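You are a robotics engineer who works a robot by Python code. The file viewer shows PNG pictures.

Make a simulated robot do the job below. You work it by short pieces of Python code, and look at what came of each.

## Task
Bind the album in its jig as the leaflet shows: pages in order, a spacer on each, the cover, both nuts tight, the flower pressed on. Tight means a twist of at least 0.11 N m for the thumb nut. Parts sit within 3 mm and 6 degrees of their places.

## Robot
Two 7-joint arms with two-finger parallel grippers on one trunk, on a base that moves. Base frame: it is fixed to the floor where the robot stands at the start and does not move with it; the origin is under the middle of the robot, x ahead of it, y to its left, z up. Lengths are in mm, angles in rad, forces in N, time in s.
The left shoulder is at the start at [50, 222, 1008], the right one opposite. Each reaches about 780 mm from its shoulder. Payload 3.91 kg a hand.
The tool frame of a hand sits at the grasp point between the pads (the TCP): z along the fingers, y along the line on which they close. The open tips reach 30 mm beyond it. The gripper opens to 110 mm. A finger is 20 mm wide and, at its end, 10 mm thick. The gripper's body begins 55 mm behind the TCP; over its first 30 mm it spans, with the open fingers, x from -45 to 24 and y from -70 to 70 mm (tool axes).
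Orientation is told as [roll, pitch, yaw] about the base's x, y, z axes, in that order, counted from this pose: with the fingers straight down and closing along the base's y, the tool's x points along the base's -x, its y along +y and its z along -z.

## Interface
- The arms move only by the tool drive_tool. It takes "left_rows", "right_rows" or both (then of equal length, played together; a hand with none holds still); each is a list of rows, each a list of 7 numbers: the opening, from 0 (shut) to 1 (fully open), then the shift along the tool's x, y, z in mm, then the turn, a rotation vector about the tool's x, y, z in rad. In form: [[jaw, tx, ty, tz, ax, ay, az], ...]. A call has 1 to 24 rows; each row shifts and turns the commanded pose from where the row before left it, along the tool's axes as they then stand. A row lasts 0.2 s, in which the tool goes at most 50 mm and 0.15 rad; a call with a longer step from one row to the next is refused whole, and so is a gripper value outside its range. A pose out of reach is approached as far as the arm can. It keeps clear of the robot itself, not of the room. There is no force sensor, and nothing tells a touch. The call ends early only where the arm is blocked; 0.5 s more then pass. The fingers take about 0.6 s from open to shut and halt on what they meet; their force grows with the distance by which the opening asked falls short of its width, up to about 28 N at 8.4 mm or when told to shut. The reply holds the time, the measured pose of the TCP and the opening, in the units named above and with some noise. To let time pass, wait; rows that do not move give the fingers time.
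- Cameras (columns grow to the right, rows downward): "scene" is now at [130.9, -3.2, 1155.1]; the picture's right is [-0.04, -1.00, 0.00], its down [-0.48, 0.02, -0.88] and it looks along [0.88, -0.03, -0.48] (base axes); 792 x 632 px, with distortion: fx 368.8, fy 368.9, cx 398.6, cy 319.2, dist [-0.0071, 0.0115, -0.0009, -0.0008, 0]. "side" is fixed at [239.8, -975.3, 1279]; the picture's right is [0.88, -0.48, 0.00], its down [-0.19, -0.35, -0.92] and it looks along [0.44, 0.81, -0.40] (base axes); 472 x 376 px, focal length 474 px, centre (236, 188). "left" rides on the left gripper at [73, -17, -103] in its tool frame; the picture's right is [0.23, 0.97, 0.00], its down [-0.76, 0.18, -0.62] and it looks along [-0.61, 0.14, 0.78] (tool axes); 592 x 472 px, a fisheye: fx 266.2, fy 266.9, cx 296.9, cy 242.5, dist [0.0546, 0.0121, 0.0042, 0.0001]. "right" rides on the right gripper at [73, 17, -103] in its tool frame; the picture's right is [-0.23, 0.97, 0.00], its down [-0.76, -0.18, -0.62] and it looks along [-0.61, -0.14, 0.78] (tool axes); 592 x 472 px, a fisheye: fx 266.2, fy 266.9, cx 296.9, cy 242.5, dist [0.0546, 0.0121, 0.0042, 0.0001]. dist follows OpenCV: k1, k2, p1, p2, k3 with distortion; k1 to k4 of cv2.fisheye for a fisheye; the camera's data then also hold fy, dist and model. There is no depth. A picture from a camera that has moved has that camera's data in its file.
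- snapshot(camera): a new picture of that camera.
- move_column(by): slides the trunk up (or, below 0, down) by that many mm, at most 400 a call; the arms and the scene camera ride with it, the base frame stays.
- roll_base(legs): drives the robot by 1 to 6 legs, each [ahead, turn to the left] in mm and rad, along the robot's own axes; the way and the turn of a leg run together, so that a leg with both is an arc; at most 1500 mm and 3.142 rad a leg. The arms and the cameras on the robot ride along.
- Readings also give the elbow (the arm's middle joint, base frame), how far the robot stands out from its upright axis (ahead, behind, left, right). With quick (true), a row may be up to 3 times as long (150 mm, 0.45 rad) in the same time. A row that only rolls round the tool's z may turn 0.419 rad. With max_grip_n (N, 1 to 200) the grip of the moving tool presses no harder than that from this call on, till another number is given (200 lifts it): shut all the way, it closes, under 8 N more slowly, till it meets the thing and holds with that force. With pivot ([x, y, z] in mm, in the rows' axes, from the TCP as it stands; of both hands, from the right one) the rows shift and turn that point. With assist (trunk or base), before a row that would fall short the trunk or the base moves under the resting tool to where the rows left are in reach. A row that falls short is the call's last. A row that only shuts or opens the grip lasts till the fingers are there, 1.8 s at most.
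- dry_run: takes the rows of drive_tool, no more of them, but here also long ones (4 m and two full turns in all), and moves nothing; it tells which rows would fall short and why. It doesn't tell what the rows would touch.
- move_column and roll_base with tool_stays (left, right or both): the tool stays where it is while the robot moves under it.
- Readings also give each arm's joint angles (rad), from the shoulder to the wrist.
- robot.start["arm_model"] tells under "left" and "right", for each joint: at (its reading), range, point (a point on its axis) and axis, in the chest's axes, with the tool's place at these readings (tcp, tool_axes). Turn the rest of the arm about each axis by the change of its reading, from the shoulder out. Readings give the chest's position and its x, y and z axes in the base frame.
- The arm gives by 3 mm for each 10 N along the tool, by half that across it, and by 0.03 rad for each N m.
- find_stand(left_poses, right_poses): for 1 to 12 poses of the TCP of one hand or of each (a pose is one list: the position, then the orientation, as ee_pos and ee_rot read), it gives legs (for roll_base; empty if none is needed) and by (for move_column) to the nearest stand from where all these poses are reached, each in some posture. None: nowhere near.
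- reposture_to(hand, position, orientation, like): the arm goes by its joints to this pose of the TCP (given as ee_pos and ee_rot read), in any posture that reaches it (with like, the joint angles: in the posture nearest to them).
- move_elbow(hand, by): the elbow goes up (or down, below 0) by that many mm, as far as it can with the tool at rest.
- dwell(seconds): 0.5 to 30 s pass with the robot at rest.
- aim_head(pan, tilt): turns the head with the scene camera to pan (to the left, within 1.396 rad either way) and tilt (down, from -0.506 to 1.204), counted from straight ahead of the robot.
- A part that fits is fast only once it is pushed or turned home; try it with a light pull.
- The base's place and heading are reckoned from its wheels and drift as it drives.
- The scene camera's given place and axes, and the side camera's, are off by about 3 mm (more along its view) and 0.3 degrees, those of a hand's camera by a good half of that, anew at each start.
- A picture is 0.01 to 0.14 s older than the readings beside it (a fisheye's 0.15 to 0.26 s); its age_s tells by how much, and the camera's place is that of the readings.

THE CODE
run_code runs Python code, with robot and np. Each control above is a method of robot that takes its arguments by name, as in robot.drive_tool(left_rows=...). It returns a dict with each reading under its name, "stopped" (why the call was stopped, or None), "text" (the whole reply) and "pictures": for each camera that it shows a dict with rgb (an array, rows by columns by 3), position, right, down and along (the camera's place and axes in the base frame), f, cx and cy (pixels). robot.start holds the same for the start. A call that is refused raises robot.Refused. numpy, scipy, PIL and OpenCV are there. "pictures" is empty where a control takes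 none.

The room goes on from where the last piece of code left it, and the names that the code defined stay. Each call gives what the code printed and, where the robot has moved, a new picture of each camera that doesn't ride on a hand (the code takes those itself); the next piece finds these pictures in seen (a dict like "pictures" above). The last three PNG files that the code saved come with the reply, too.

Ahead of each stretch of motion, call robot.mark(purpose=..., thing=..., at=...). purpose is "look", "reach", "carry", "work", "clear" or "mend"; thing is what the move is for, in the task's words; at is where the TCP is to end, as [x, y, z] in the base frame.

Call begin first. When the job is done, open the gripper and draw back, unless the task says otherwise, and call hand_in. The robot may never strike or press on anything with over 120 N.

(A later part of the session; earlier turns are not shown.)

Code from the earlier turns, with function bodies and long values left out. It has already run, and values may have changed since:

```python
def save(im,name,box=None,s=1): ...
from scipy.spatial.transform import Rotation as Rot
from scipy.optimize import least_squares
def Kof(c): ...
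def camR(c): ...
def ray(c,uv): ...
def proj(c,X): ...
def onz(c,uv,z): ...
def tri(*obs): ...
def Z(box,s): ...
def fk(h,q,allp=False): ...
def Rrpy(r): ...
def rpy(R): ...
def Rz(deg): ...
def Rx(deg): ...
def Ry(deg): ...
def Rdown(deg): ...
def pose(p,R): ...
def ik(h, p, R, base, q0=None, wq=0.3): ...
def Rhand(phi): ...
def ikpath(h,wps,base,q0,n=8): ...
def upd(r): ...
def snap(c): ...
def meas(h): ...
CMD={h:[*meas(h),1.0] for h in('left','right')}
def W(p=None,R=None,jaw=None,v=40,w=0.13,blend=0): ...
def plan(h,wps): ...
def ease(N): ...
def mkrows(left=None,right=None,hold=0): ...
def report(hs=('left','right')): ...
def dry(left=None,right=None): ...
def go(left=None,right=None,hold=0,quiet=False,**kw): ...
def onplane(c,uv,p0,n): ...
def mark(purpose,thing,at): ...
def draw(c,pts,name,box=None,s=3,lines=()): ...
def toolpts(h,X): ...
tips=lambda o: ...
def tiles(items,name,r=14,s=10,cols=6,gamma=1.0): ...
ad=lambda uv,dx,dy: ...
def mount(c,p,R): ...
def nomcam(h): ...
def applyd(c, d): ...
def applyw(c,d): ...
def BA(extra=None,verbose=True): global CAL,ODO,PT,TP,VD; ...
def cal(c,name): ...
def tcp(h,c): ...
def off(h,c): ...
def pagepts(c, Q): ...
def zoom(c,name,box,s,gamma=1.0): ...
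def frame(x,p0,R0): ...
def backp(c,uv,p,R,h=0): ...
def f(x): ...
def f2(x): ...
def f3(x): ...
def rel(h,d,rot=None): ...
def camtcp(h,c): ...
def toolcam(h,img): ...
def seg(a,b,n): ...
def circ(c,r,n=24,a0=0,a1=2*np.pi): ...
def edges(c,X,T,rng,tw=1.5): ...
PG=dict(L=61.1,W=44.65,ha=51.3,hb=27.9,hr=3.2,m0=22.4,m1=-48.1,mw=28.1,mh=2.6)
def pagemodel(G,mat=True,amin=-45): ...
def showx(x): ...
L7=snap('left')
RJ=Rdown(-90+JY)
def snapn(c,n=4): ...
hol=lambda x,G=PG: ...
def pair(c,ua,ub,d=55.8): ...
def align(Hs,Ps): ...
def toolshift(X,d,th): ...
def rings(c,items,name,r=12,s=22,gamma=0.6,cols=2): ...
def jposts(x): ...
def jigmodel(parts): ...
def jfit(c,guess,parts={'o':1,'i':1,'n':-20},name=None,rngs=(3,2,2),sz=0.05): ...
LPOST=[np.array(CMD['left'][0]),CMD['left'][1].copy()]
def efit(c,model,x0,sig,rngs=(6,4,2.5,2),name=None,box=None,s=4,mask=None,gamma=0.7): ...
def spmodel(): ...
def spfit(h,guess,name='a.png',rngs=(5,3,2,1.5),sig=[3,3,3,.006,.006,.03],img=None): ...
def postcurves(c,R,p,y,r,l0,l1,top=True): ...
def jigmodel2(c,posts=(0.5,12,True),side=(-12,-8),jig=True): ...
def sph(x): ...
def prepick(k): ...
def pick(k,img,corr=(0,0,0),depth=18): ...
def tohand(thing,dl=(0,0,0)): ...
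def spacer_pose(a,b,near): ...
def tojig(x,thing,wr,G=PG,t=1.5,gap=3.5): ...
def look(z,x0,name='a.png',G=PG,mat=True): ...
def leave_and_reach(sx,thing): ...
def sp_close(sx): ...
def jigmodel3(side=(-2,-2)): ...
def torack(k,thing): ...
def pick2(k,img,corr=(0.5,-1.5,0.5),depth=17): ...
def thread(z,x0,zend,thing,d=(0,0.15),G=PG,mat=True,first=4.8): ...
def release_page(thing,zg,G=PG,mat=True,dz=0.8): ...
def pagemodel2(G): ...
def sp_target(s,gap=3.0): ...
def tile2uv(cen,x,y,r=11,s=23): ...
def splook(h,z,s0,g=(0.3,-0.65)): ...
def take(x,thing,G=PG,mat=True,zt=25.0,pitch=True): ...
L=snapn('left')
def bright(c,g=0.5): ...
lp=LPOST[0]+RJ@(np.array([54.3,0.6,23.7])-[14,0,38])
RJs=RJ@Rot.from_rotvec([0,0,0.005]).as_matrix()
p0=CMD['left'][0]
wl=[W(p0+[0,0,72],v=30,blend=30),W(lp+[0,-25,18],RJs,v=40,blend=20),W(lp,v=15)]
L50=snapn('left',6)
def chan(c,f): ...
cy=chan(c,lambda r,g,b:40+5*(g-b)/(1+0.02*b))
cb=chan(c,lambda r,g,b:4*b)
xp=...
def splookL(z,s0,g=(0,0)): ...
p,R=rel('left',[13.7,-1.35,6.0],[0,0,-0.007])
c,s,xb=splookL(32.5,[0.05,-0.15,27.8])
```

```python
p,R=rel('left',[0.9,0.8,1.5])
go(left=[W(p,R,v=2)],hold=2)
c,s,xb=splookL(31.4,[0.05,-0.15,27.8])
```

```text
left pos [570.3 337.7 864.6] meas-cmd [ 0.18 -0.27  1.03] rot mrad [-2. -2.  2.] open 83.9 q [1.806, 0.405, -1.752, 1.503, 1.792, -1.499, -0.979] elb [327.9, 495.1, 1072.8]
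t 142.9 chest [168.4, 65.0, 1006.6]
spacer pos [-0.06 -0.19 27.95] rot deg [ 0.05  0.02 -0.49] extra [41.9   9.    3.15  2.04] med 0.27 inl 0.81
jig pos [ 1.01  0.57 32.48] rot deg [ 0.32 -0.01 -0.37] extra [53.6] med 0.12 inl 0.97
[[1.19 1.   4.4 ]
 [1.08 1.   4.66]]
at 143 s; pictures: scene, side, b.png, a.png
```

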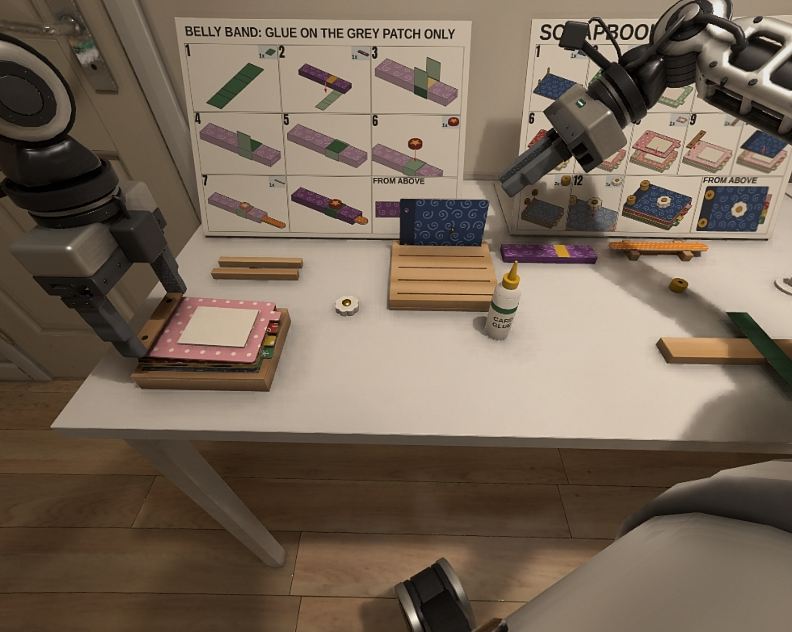

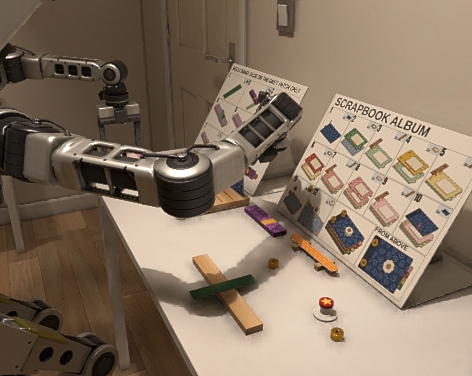

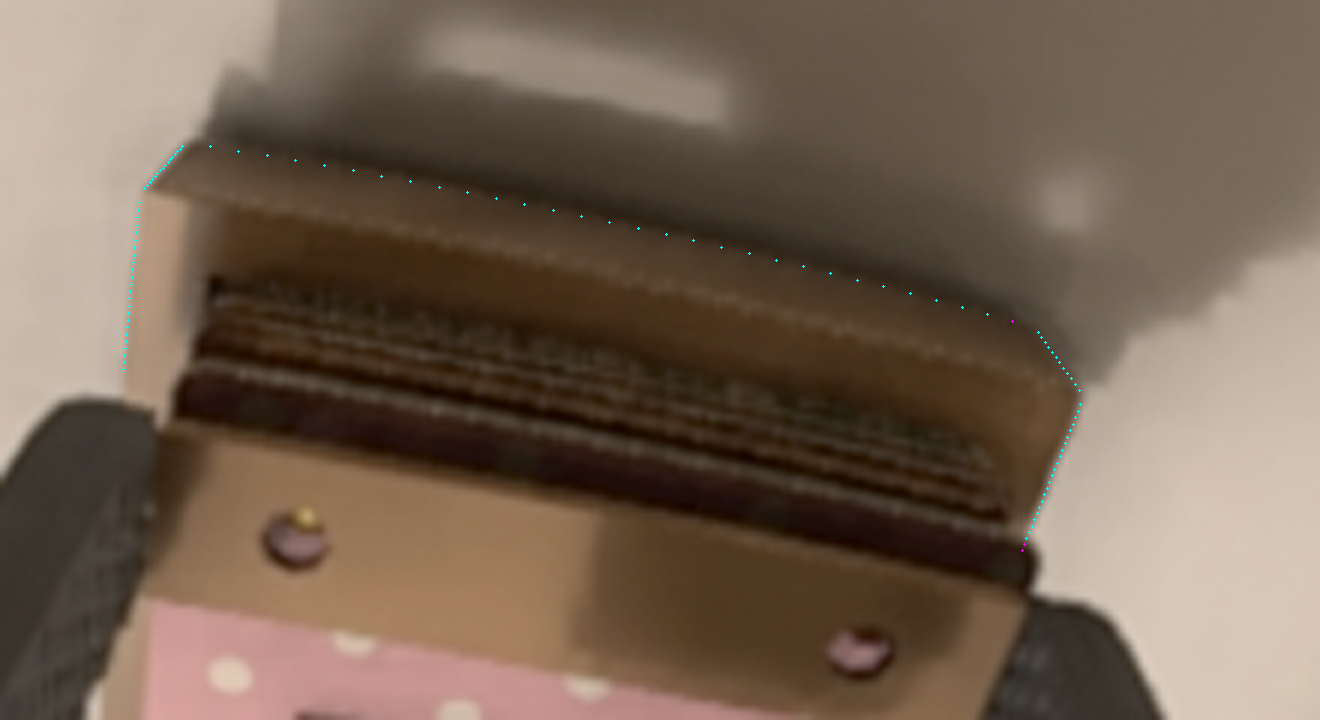

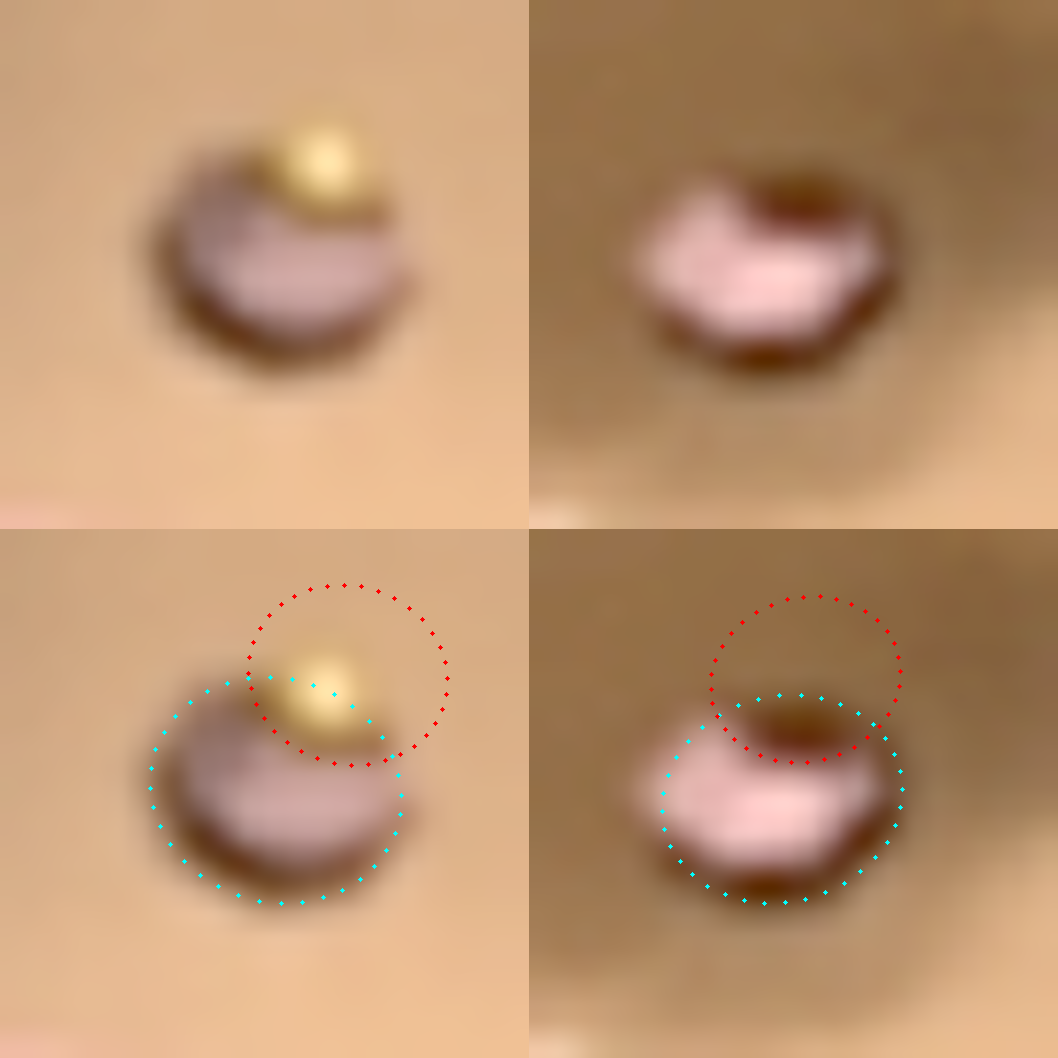

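```python
p,R=rel('left',[1.0,0.9,1.0])
go(left=[W(p,R,v=2)],hold=2)
c,s,xb=splookL(31.6,[0.05,-0.15,27.8])
```

```text
left pos [571.5 337.5 863.7] meas-cmd [ 0.44 -1.43  1.13] rot mrad [-0. -2.  2.] open 83.9 q [1.805, 0.403, -1.752, 1.497, 1.791, -1.497, -0.981] elb [325.9, 490.1, 1071.7]
t 143.5 chest [168.4, 65.0, 1006.6]
spacer pos [-0.03 -0.25 27.88] rot deg [ 0.04 -0.04 -0.44] extra [41.9   9.    3.16  2.08] med 0.18 inl 0.87
jig pos [-0.11 -0.54 30.62] rot deg [ 0.29 -0.   -0.48] extra [53.6] med 0.11 inl 0.95
[[-0.02 -0.05  2.62]
 [ 0.01 -0.05  2.86]]
at 144 s; pictures: scene, side, b.png, a.png
```

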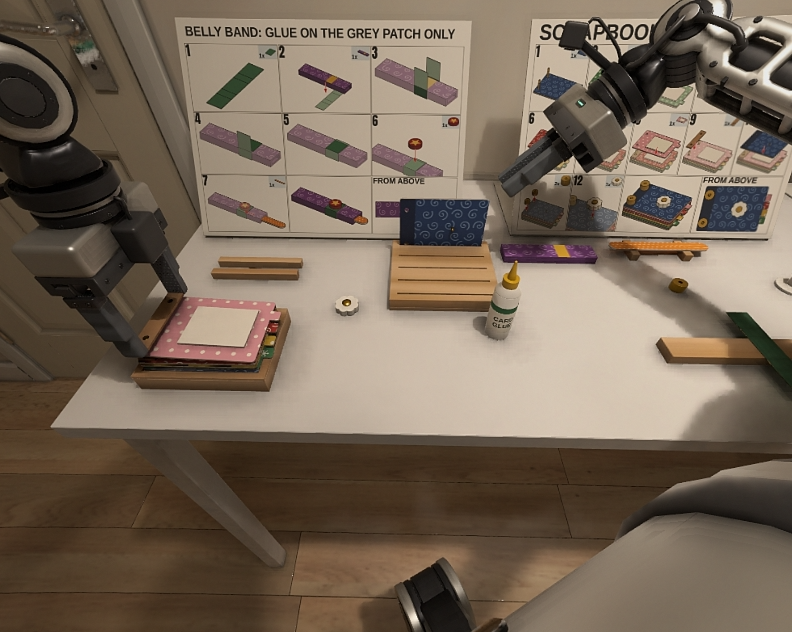

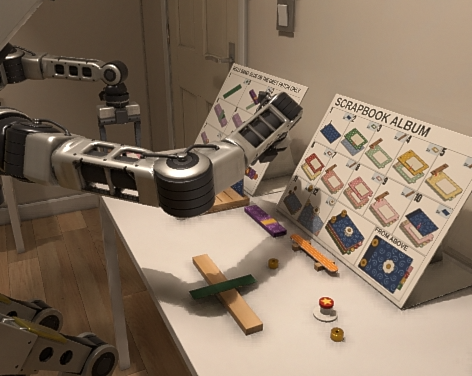

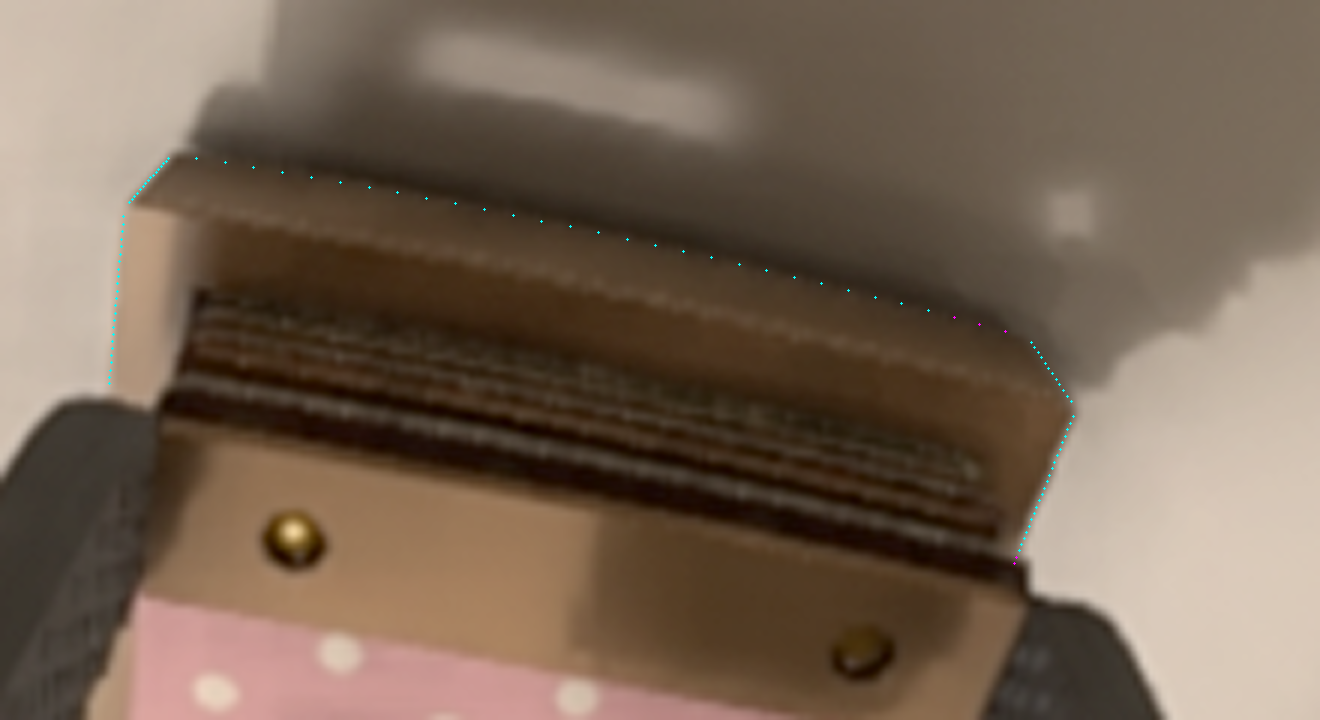

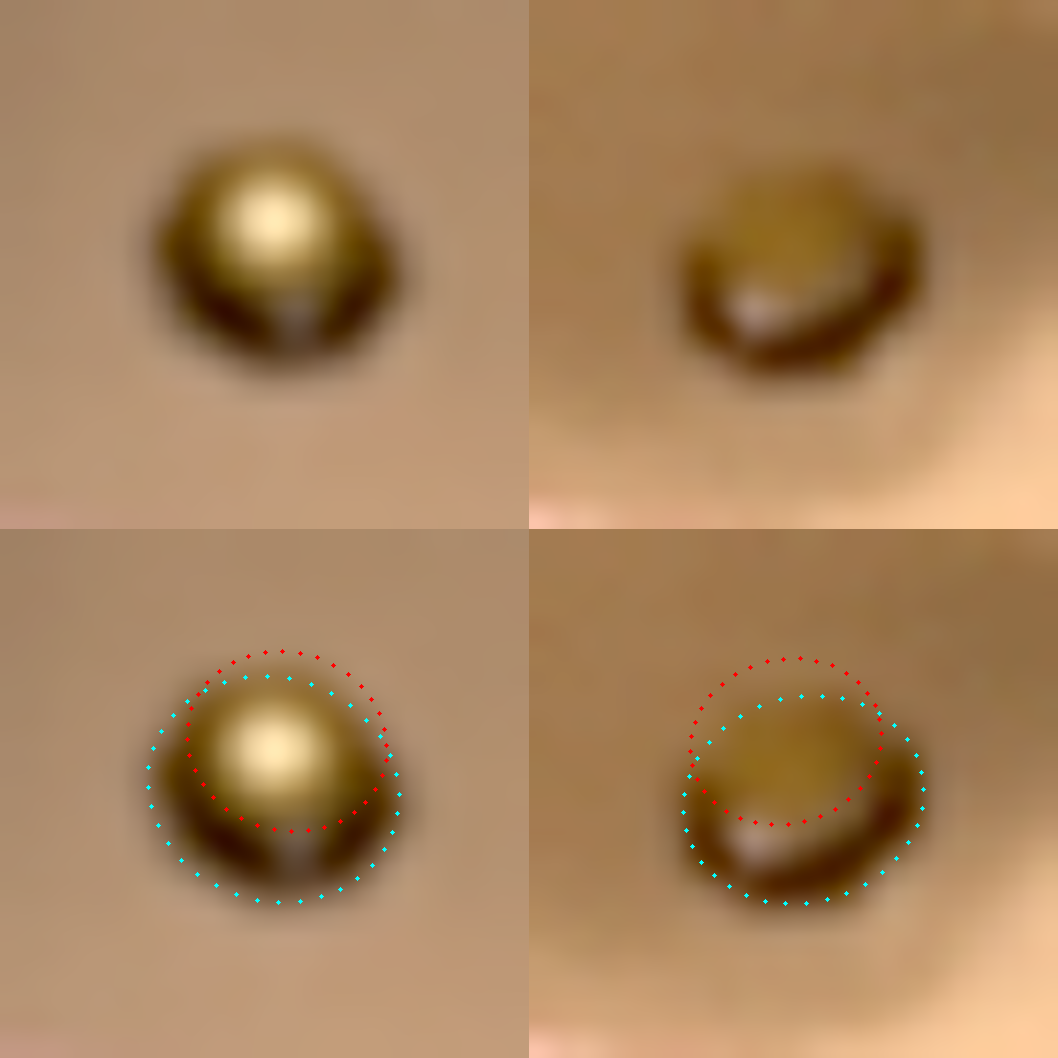

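```python
p,R=rel('left',[-0.3,-0.15,4.4])
go(left=[W(p,R,v=2)],hold=2)
c,s,xb=splookL(26.3,[0.05,-0.15,27.8])
```

```text
left pos [572.1 338.6 860.1] meas-cmd [ 1.2  -0.04  1.93] rot mrad [-0. -2.  2.] open 83.9 q [1.798, 0.401, -1.754, 1.494, 1.785, -1.494, -0.981] elb [326.3, 493.1, 1067.7]
t 144.8 chest [168.3, 65.0, 1006.7]
spacer pos [-0.02 -0.29 27.85] rot deg [ 0.   -0.02 -0.55] extra [41.9   9.    3.21  2.05] med 0.15 inl 0.89
jig pos [ 0.1  -1.21 27.58] rot deg [ 0.3   0.   -0.38] extra [53.6] med 0.17 inl 0.94
[[ 0.27 -0.68 -0.42]
 [ 0.11 -0.68 -0.13]]
at 145 s; pictures: scene, side, b.png, a.png
```

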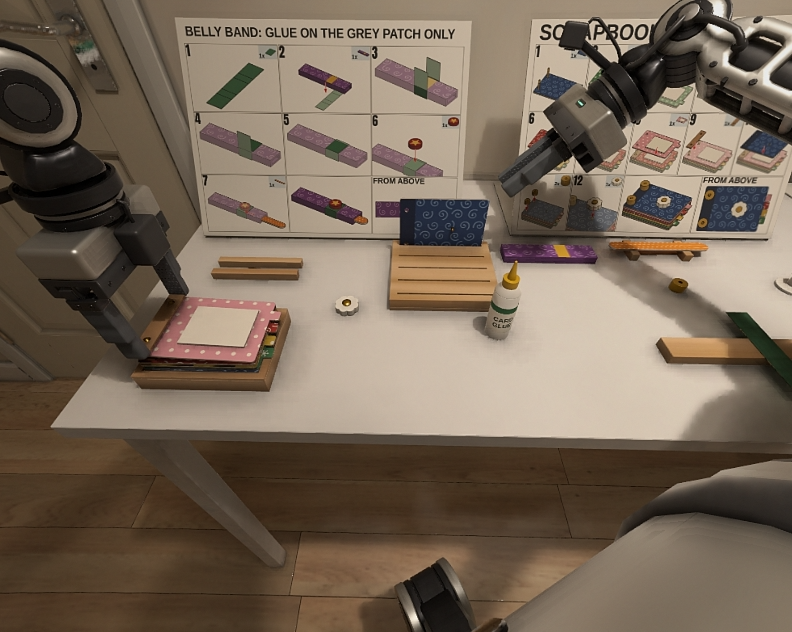

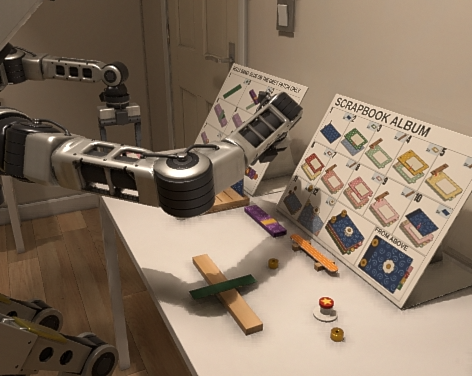

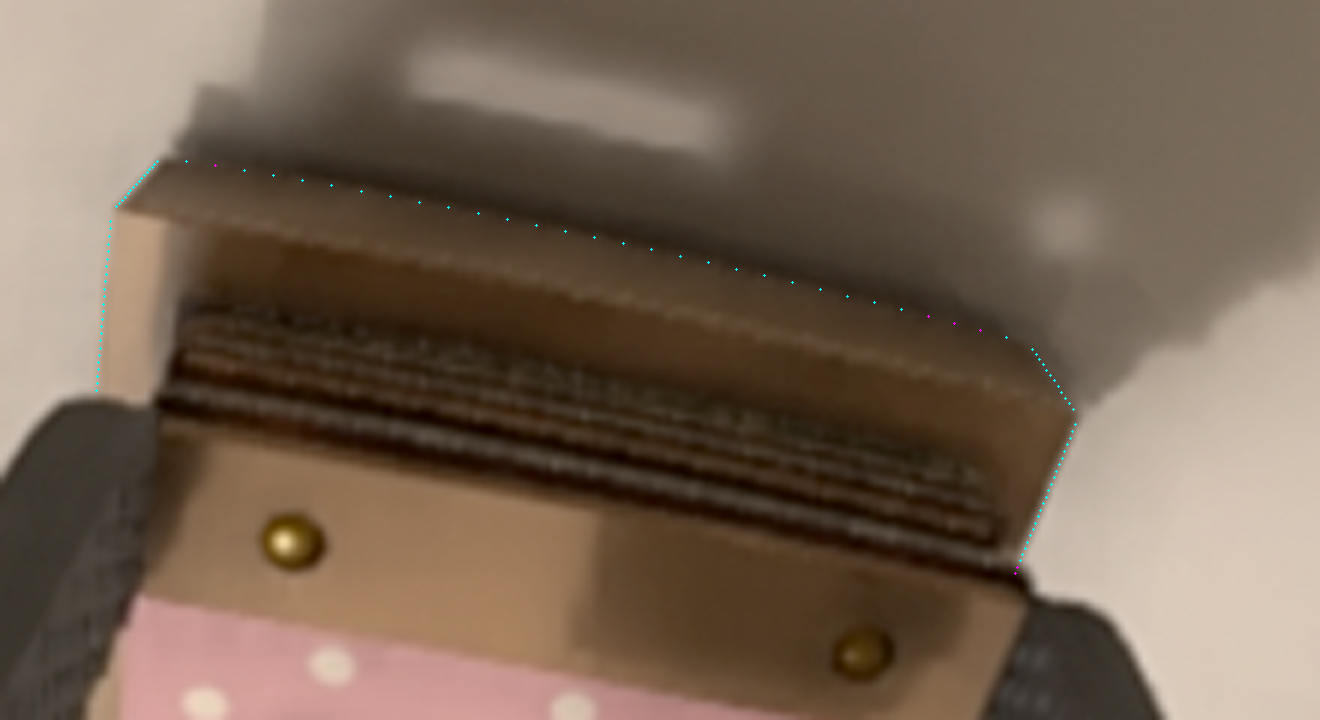

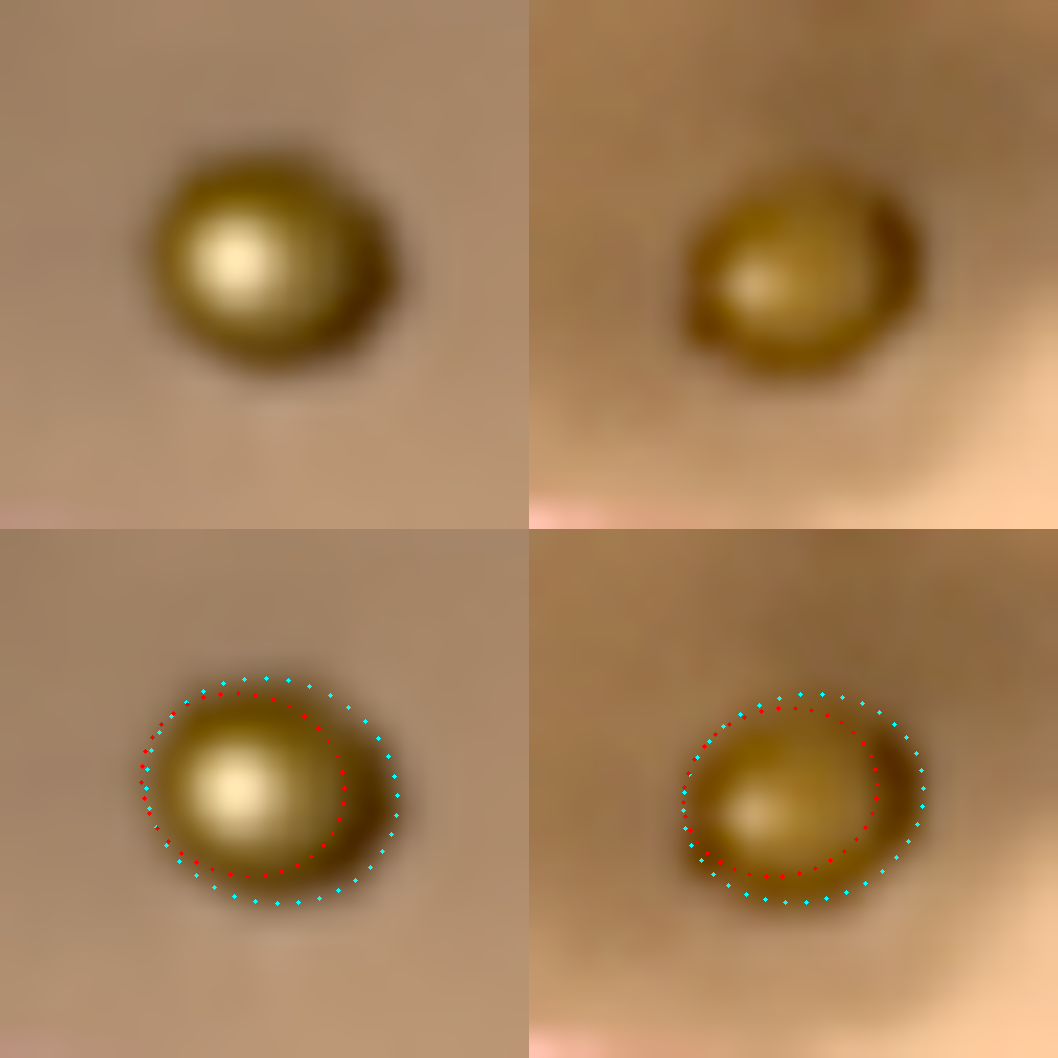

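```python
p,R=rel('left',[0.1,-0.9,0.8]);p2=p+R@[0,0,5.4]
mark('work','spacer',p2+R@[0,0,4])
go(left=[W(p,R,v=2,blend=.5),W(p2,v=3)],hold=2)
c,s,xb=splookL(21.5,[0.05,-0.15,27.8])
S=snapn('scene');save(S['rgb'],'c.png',(120,280,310,400),6)
```

```text
left pos [571.8 339.6 856.8] meas-cmd [1.8  0.82 4.83] rot mrad [-2. -2.  2.] open 83.9 q [1.791, 0.403, -1.754, 1.499, 1.782, -1.489, -0.981] elb [327.2, 491.2, 1066.1]
t 146.1 chest [168.0, 64.7, 1006.7]
spacer pos [-0.15 -0.15 28.01] rot deg [ 0.08  0.07 -0.35] extra [41.9   9.    3.26  1.93] med 0.25 inl 0.74
jig pos [ 0.25 -0.19 24.53] rot deg [ 0.33 -0.03 -0.3 ] extra [53.6] med 0.14 inl 0.97
[[ 0.49  0.2  -3.59]
 [ 0.45  0.2  -3.36]]
at 146 s; pictures: scene, side, b.png, a.png, c.png
```

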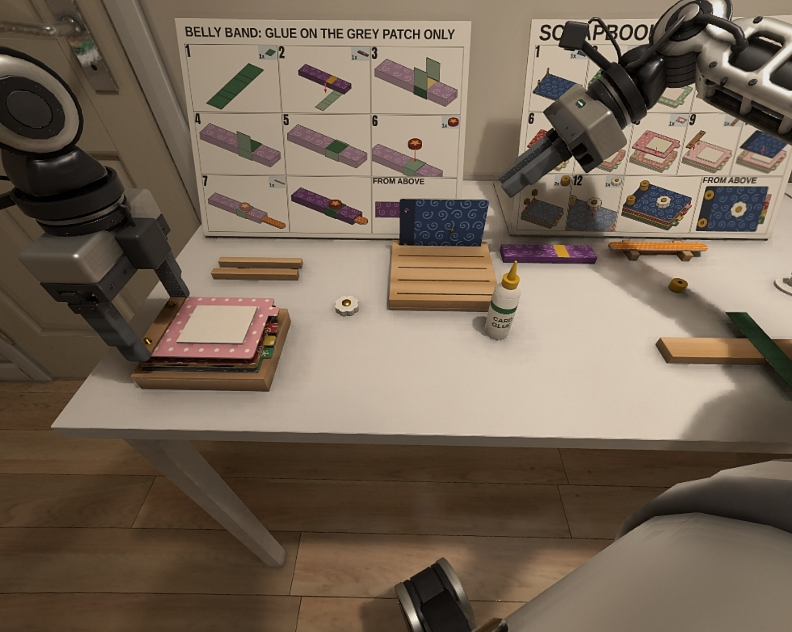

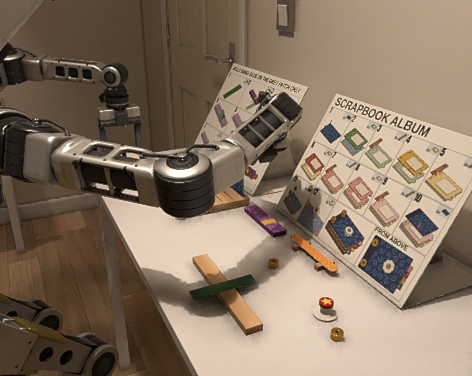

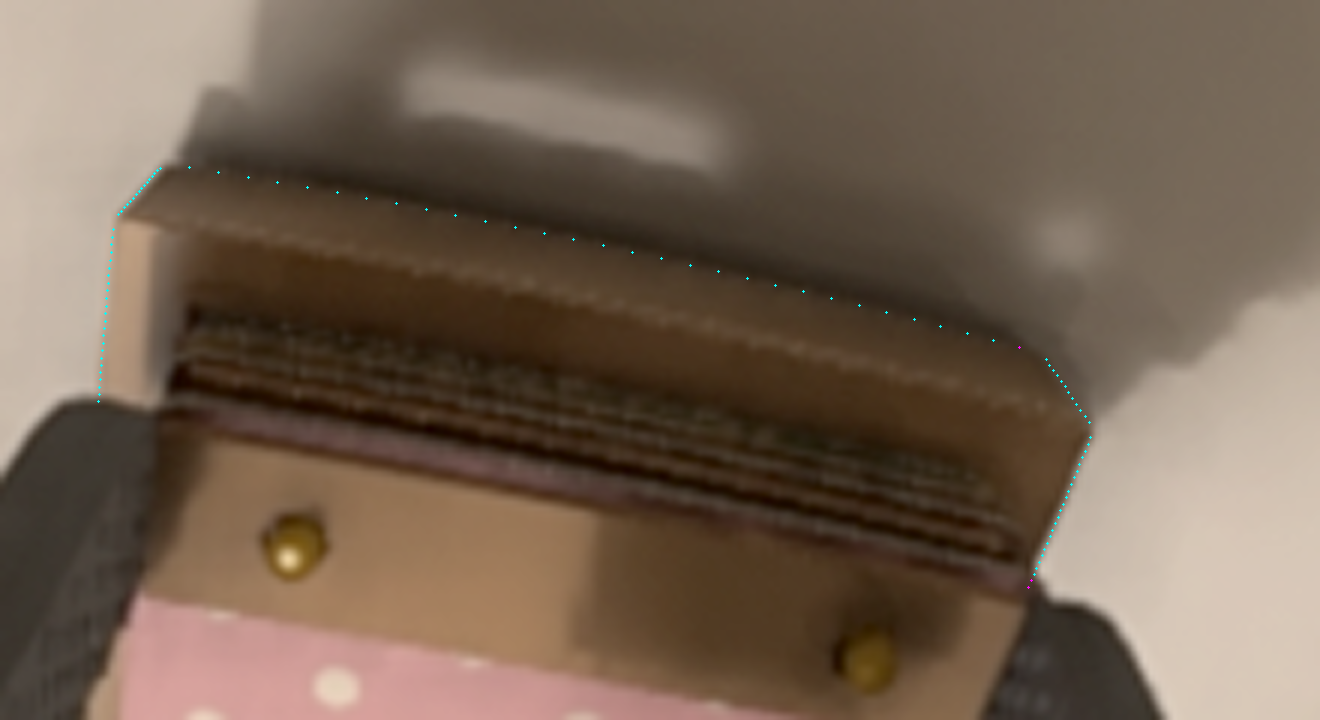

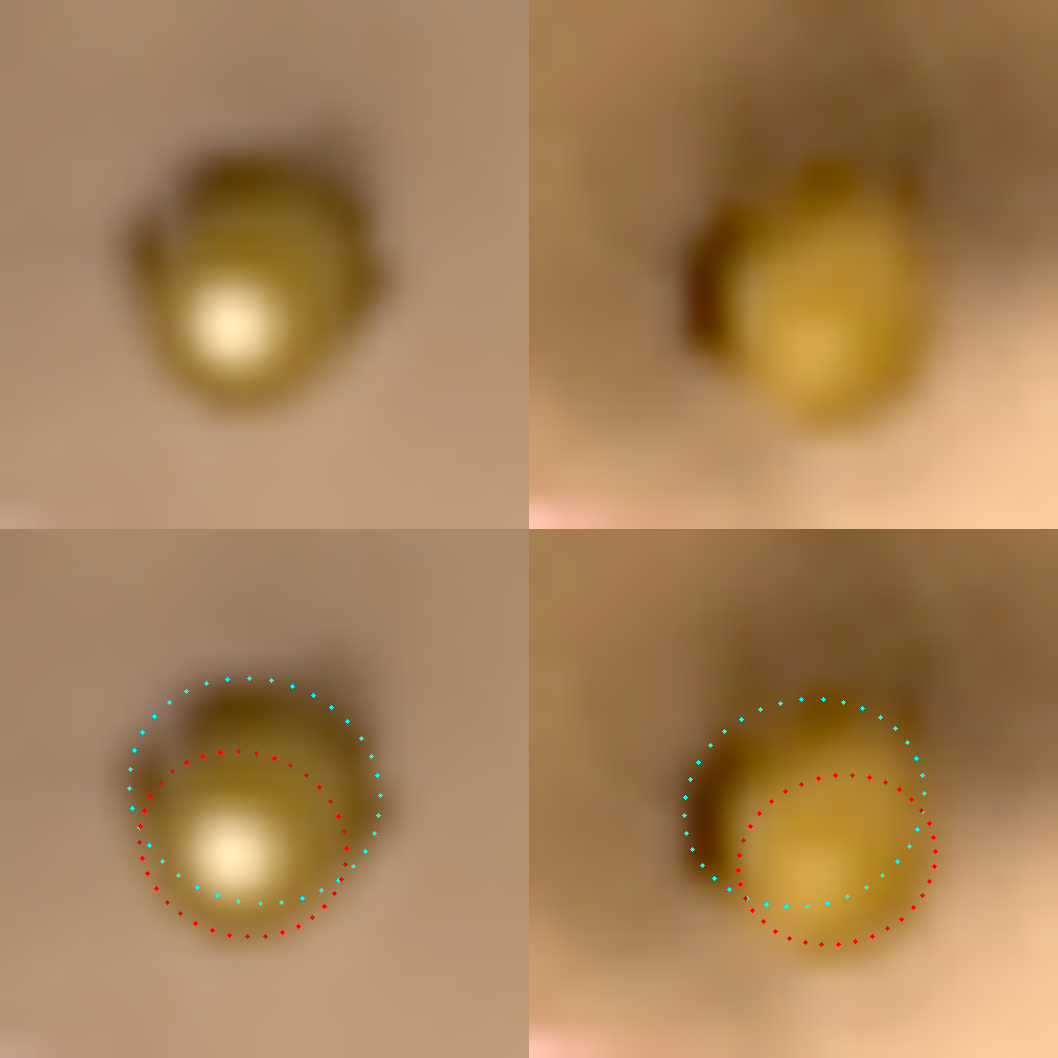

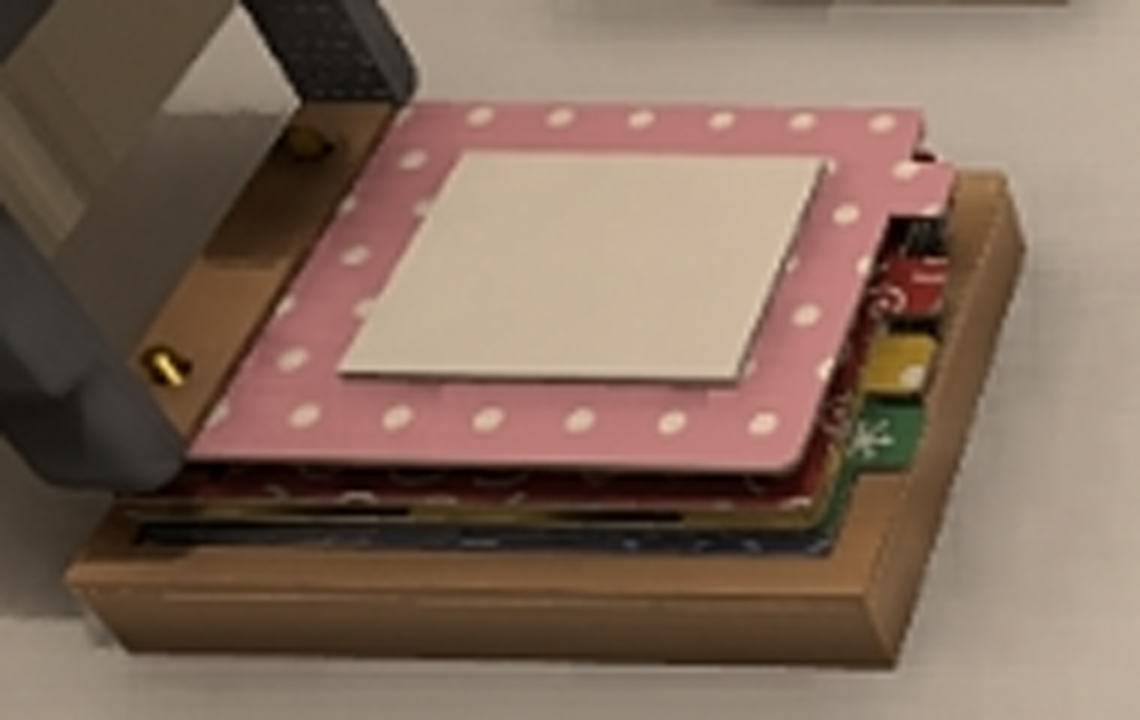

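```python
L51=snapn('left',8);c=toolcam('left',L51)
save(bright(c,.7)['rgb'],'a.png',(180,100,440,310),4)
cL7=toolcam('left',L7);save(bright(cL7,.7)['rgb'],'b.png',None,2)
```

```text
at 146 s; pictures: a.png, b.png
```

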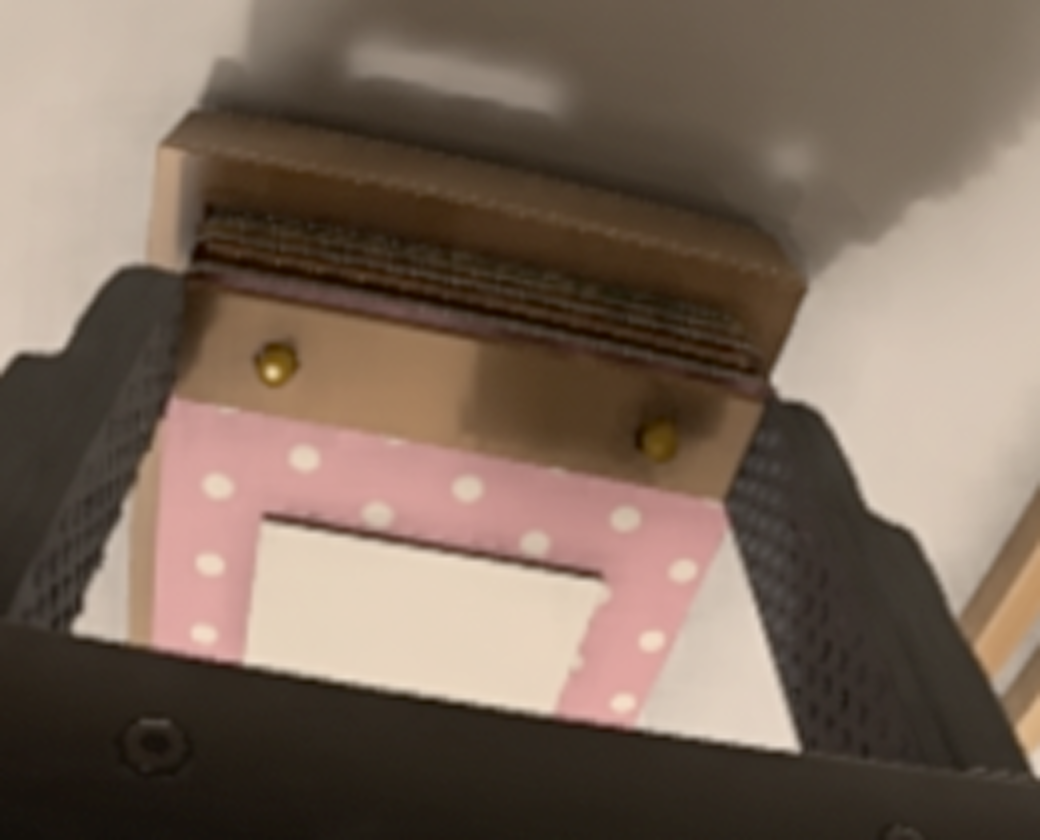

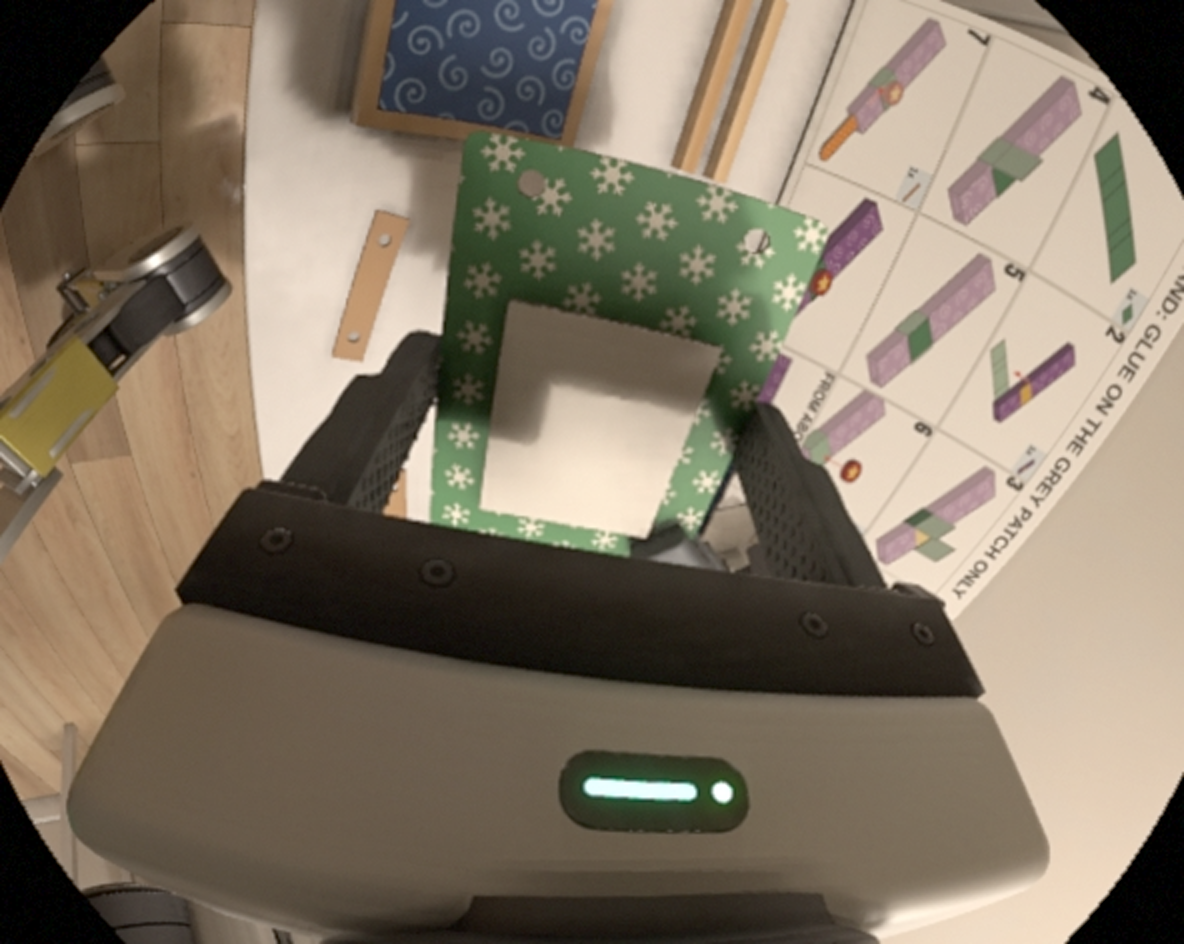

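```python
from scipy import ndimage as ndi
def dots(c,box,thr=0.55):
    im=c['rgb'].astype(float);v=im[...,1]/(im[...,0]+3)
    m=np.zeros(v.shape,bool);m[box[1]:box[3],box[0]:box[2]]=True
    lab,n=ndi.label((v>0.78)&m);out=[]
    for i in range(1,n+1):
        k=lab==i
        if 15<k.sum()<110:
            kk=ndi.binary_dilation(k,iterations=2);ring=ndi.binary_dilation(k,iterations=4)&~kk
            if np.percentile(v[ring],90)>0.74: continue
            w=np.maximum(v-np.median(v[ring])-0.02,0)*kk;yy,xx=np.indices(v.shape);out.append([(w*xx).sum()/w.sum(),(w*yy).sum()/w.sum()])
    return np.array(out)
c0=toolcam('left',L);x0=efit(c0,pagemodel(PG,True),[3,0,23,0,0.07,0,3.05],[5,5,5,.03,.03,.03,.1])[0];print(x0)
R0_=Rot.from_rotvec(x0[3:6]).as_matrix()
d0=dots(c0,(215,70,420,280));D=np.array([R0_.T@(onplane(c0,u,x0[:3],R0_[:,2])-x0[:3]) for u in d0]);print(np.round(D,2))
d1=dots(c,(215,200,370,285));print(d1)
def pgpose(c,d1,g):
    x=np.array(g,float)
    for it in range(3):
        U=proj(c,D@Rot.from_rotvec(x[3:6]).as_matrix().T+x[:3]);dd=np.linalg.norm(U[None]-d1[:,None],axis=2);i=dd.argmin(1);ok=dd.min(1)<6
        f=lambda y:np.r_[(proj(c,D[i[ok]]@Rot.from_rotvec(y[3:6]).as_matrix().T+y[:3])-d1[ok]).ravel()/0.2,(y-g)/[3,3,3,.005,.02,.03]]
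        x=least_squares(f,x).x
    return x,ok.sum(),np.abs(f(x)[:-6]).mean()*.2
xg,n,e=pgpose(c,d1,np.array([-51,1,30.5,0.006,0,0]));print(xg,n,e);print(hol(xg)-(sph(xb)+[0.07,0.24,0]))
```

```text
[ 2.45  0.16 23.11  0.01  0.08  0.    3.12]
[[ 57.06 -35.53   0.  ]
 [ 57.06 -10.35   0.  ]
 [ 49.22 -23.04  -0.  ]
 [ 41.32 -35.68   0.  ]
 [ 49.18   2.35  -0.  ]
 [ 57.06  40.47   0.  ]
 [ 41.41 -10.4    0.  ]
 [ 33.33 -22.97   0.  ]
 [  9.39 -35.61   0.  ]
 [ -6.41 -35.72  -0.  ]
 [-22.4  -35.71   0.  ]
 [ -6.95  40.83   0.  ]
 [-38.33 -35.73   0.  ]
 [-23.04  40.87   0.  ]
 [-54.47 -35.74  -0.  ]
 [-39.12  41.01  -0.  ]
 [-55.34  41.02   0.  ]]
[[255.62 214.12]
 [233.97 221.08]
 [296.47 221.65]
 [273.89 228.36]
 [335.87 229.2 ]
 [313.21 235.59]
 [232.06 240.58]
 [230.51 258.06]
 [342.58 259.7 ]]
[-50.72   1.08  31.3    0.01   0.    -0.  ] 3 0.06247131237599035
[[0.34 0.91 6.57]
 [0.17 0.92 6.56]]
at 146 s; pictures: none, as the robot has not moved
```

```python
p,R=rel('left',[0,-1.7,-1.0])
mark('mend','pink page',p)
go(left=[W(p,R,v=1)],hold=2)
c,s,xb=splookL(24,[0.05,-0.15,27.8])
d1=dots(c,(215,200,370,285));xg,n,e=pgpose(c,d1,np.array([-51,1,31,0.006,0,0]));print(xg,n,e);print(hol(xg)-(sph(xb)+[0.07,0.24,0]))
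S=snapn('scene');save(S['rgb'],'c.png',(120,280,310,400),6)
```

```text
left pos [571.5 339.8 856.9] meas-cmd [3.2  0.95 3.93] rot mrad [-2. -3.  2.] open 83.9 q [1.791, 0.407, -1.754, 1.503, 1.78, -1.489, -0.977] elb [327.6, 496.1, 1065.8]
t 147.0 chest [168.3, 64.7, 1006.6]
spacer pos [-0.15 -0.14 28.02] rot deg [ 0.09  0.07 -0.37] extra [41.9   9.    3.27  1.93] med 0.26 inl 0.74
jig pos [ 0.03 -0.14 24.67] rot deg [ 0.3   0.01 -0.21] extra [53.6] med 0.11 inl 0.97
[[ 0.33  0.25 -3.45]
 [ 0.18  0.25 -3.24]]
[-50.81   1.07  31.4    0.01   0.    -0.  ] 3 0.059030749782119564
[[0.44 0.86 6.55]
 [0.34 0.86 6.58]]
at 147 s; pictures: scene, side, b.png, a.png, c.png
```

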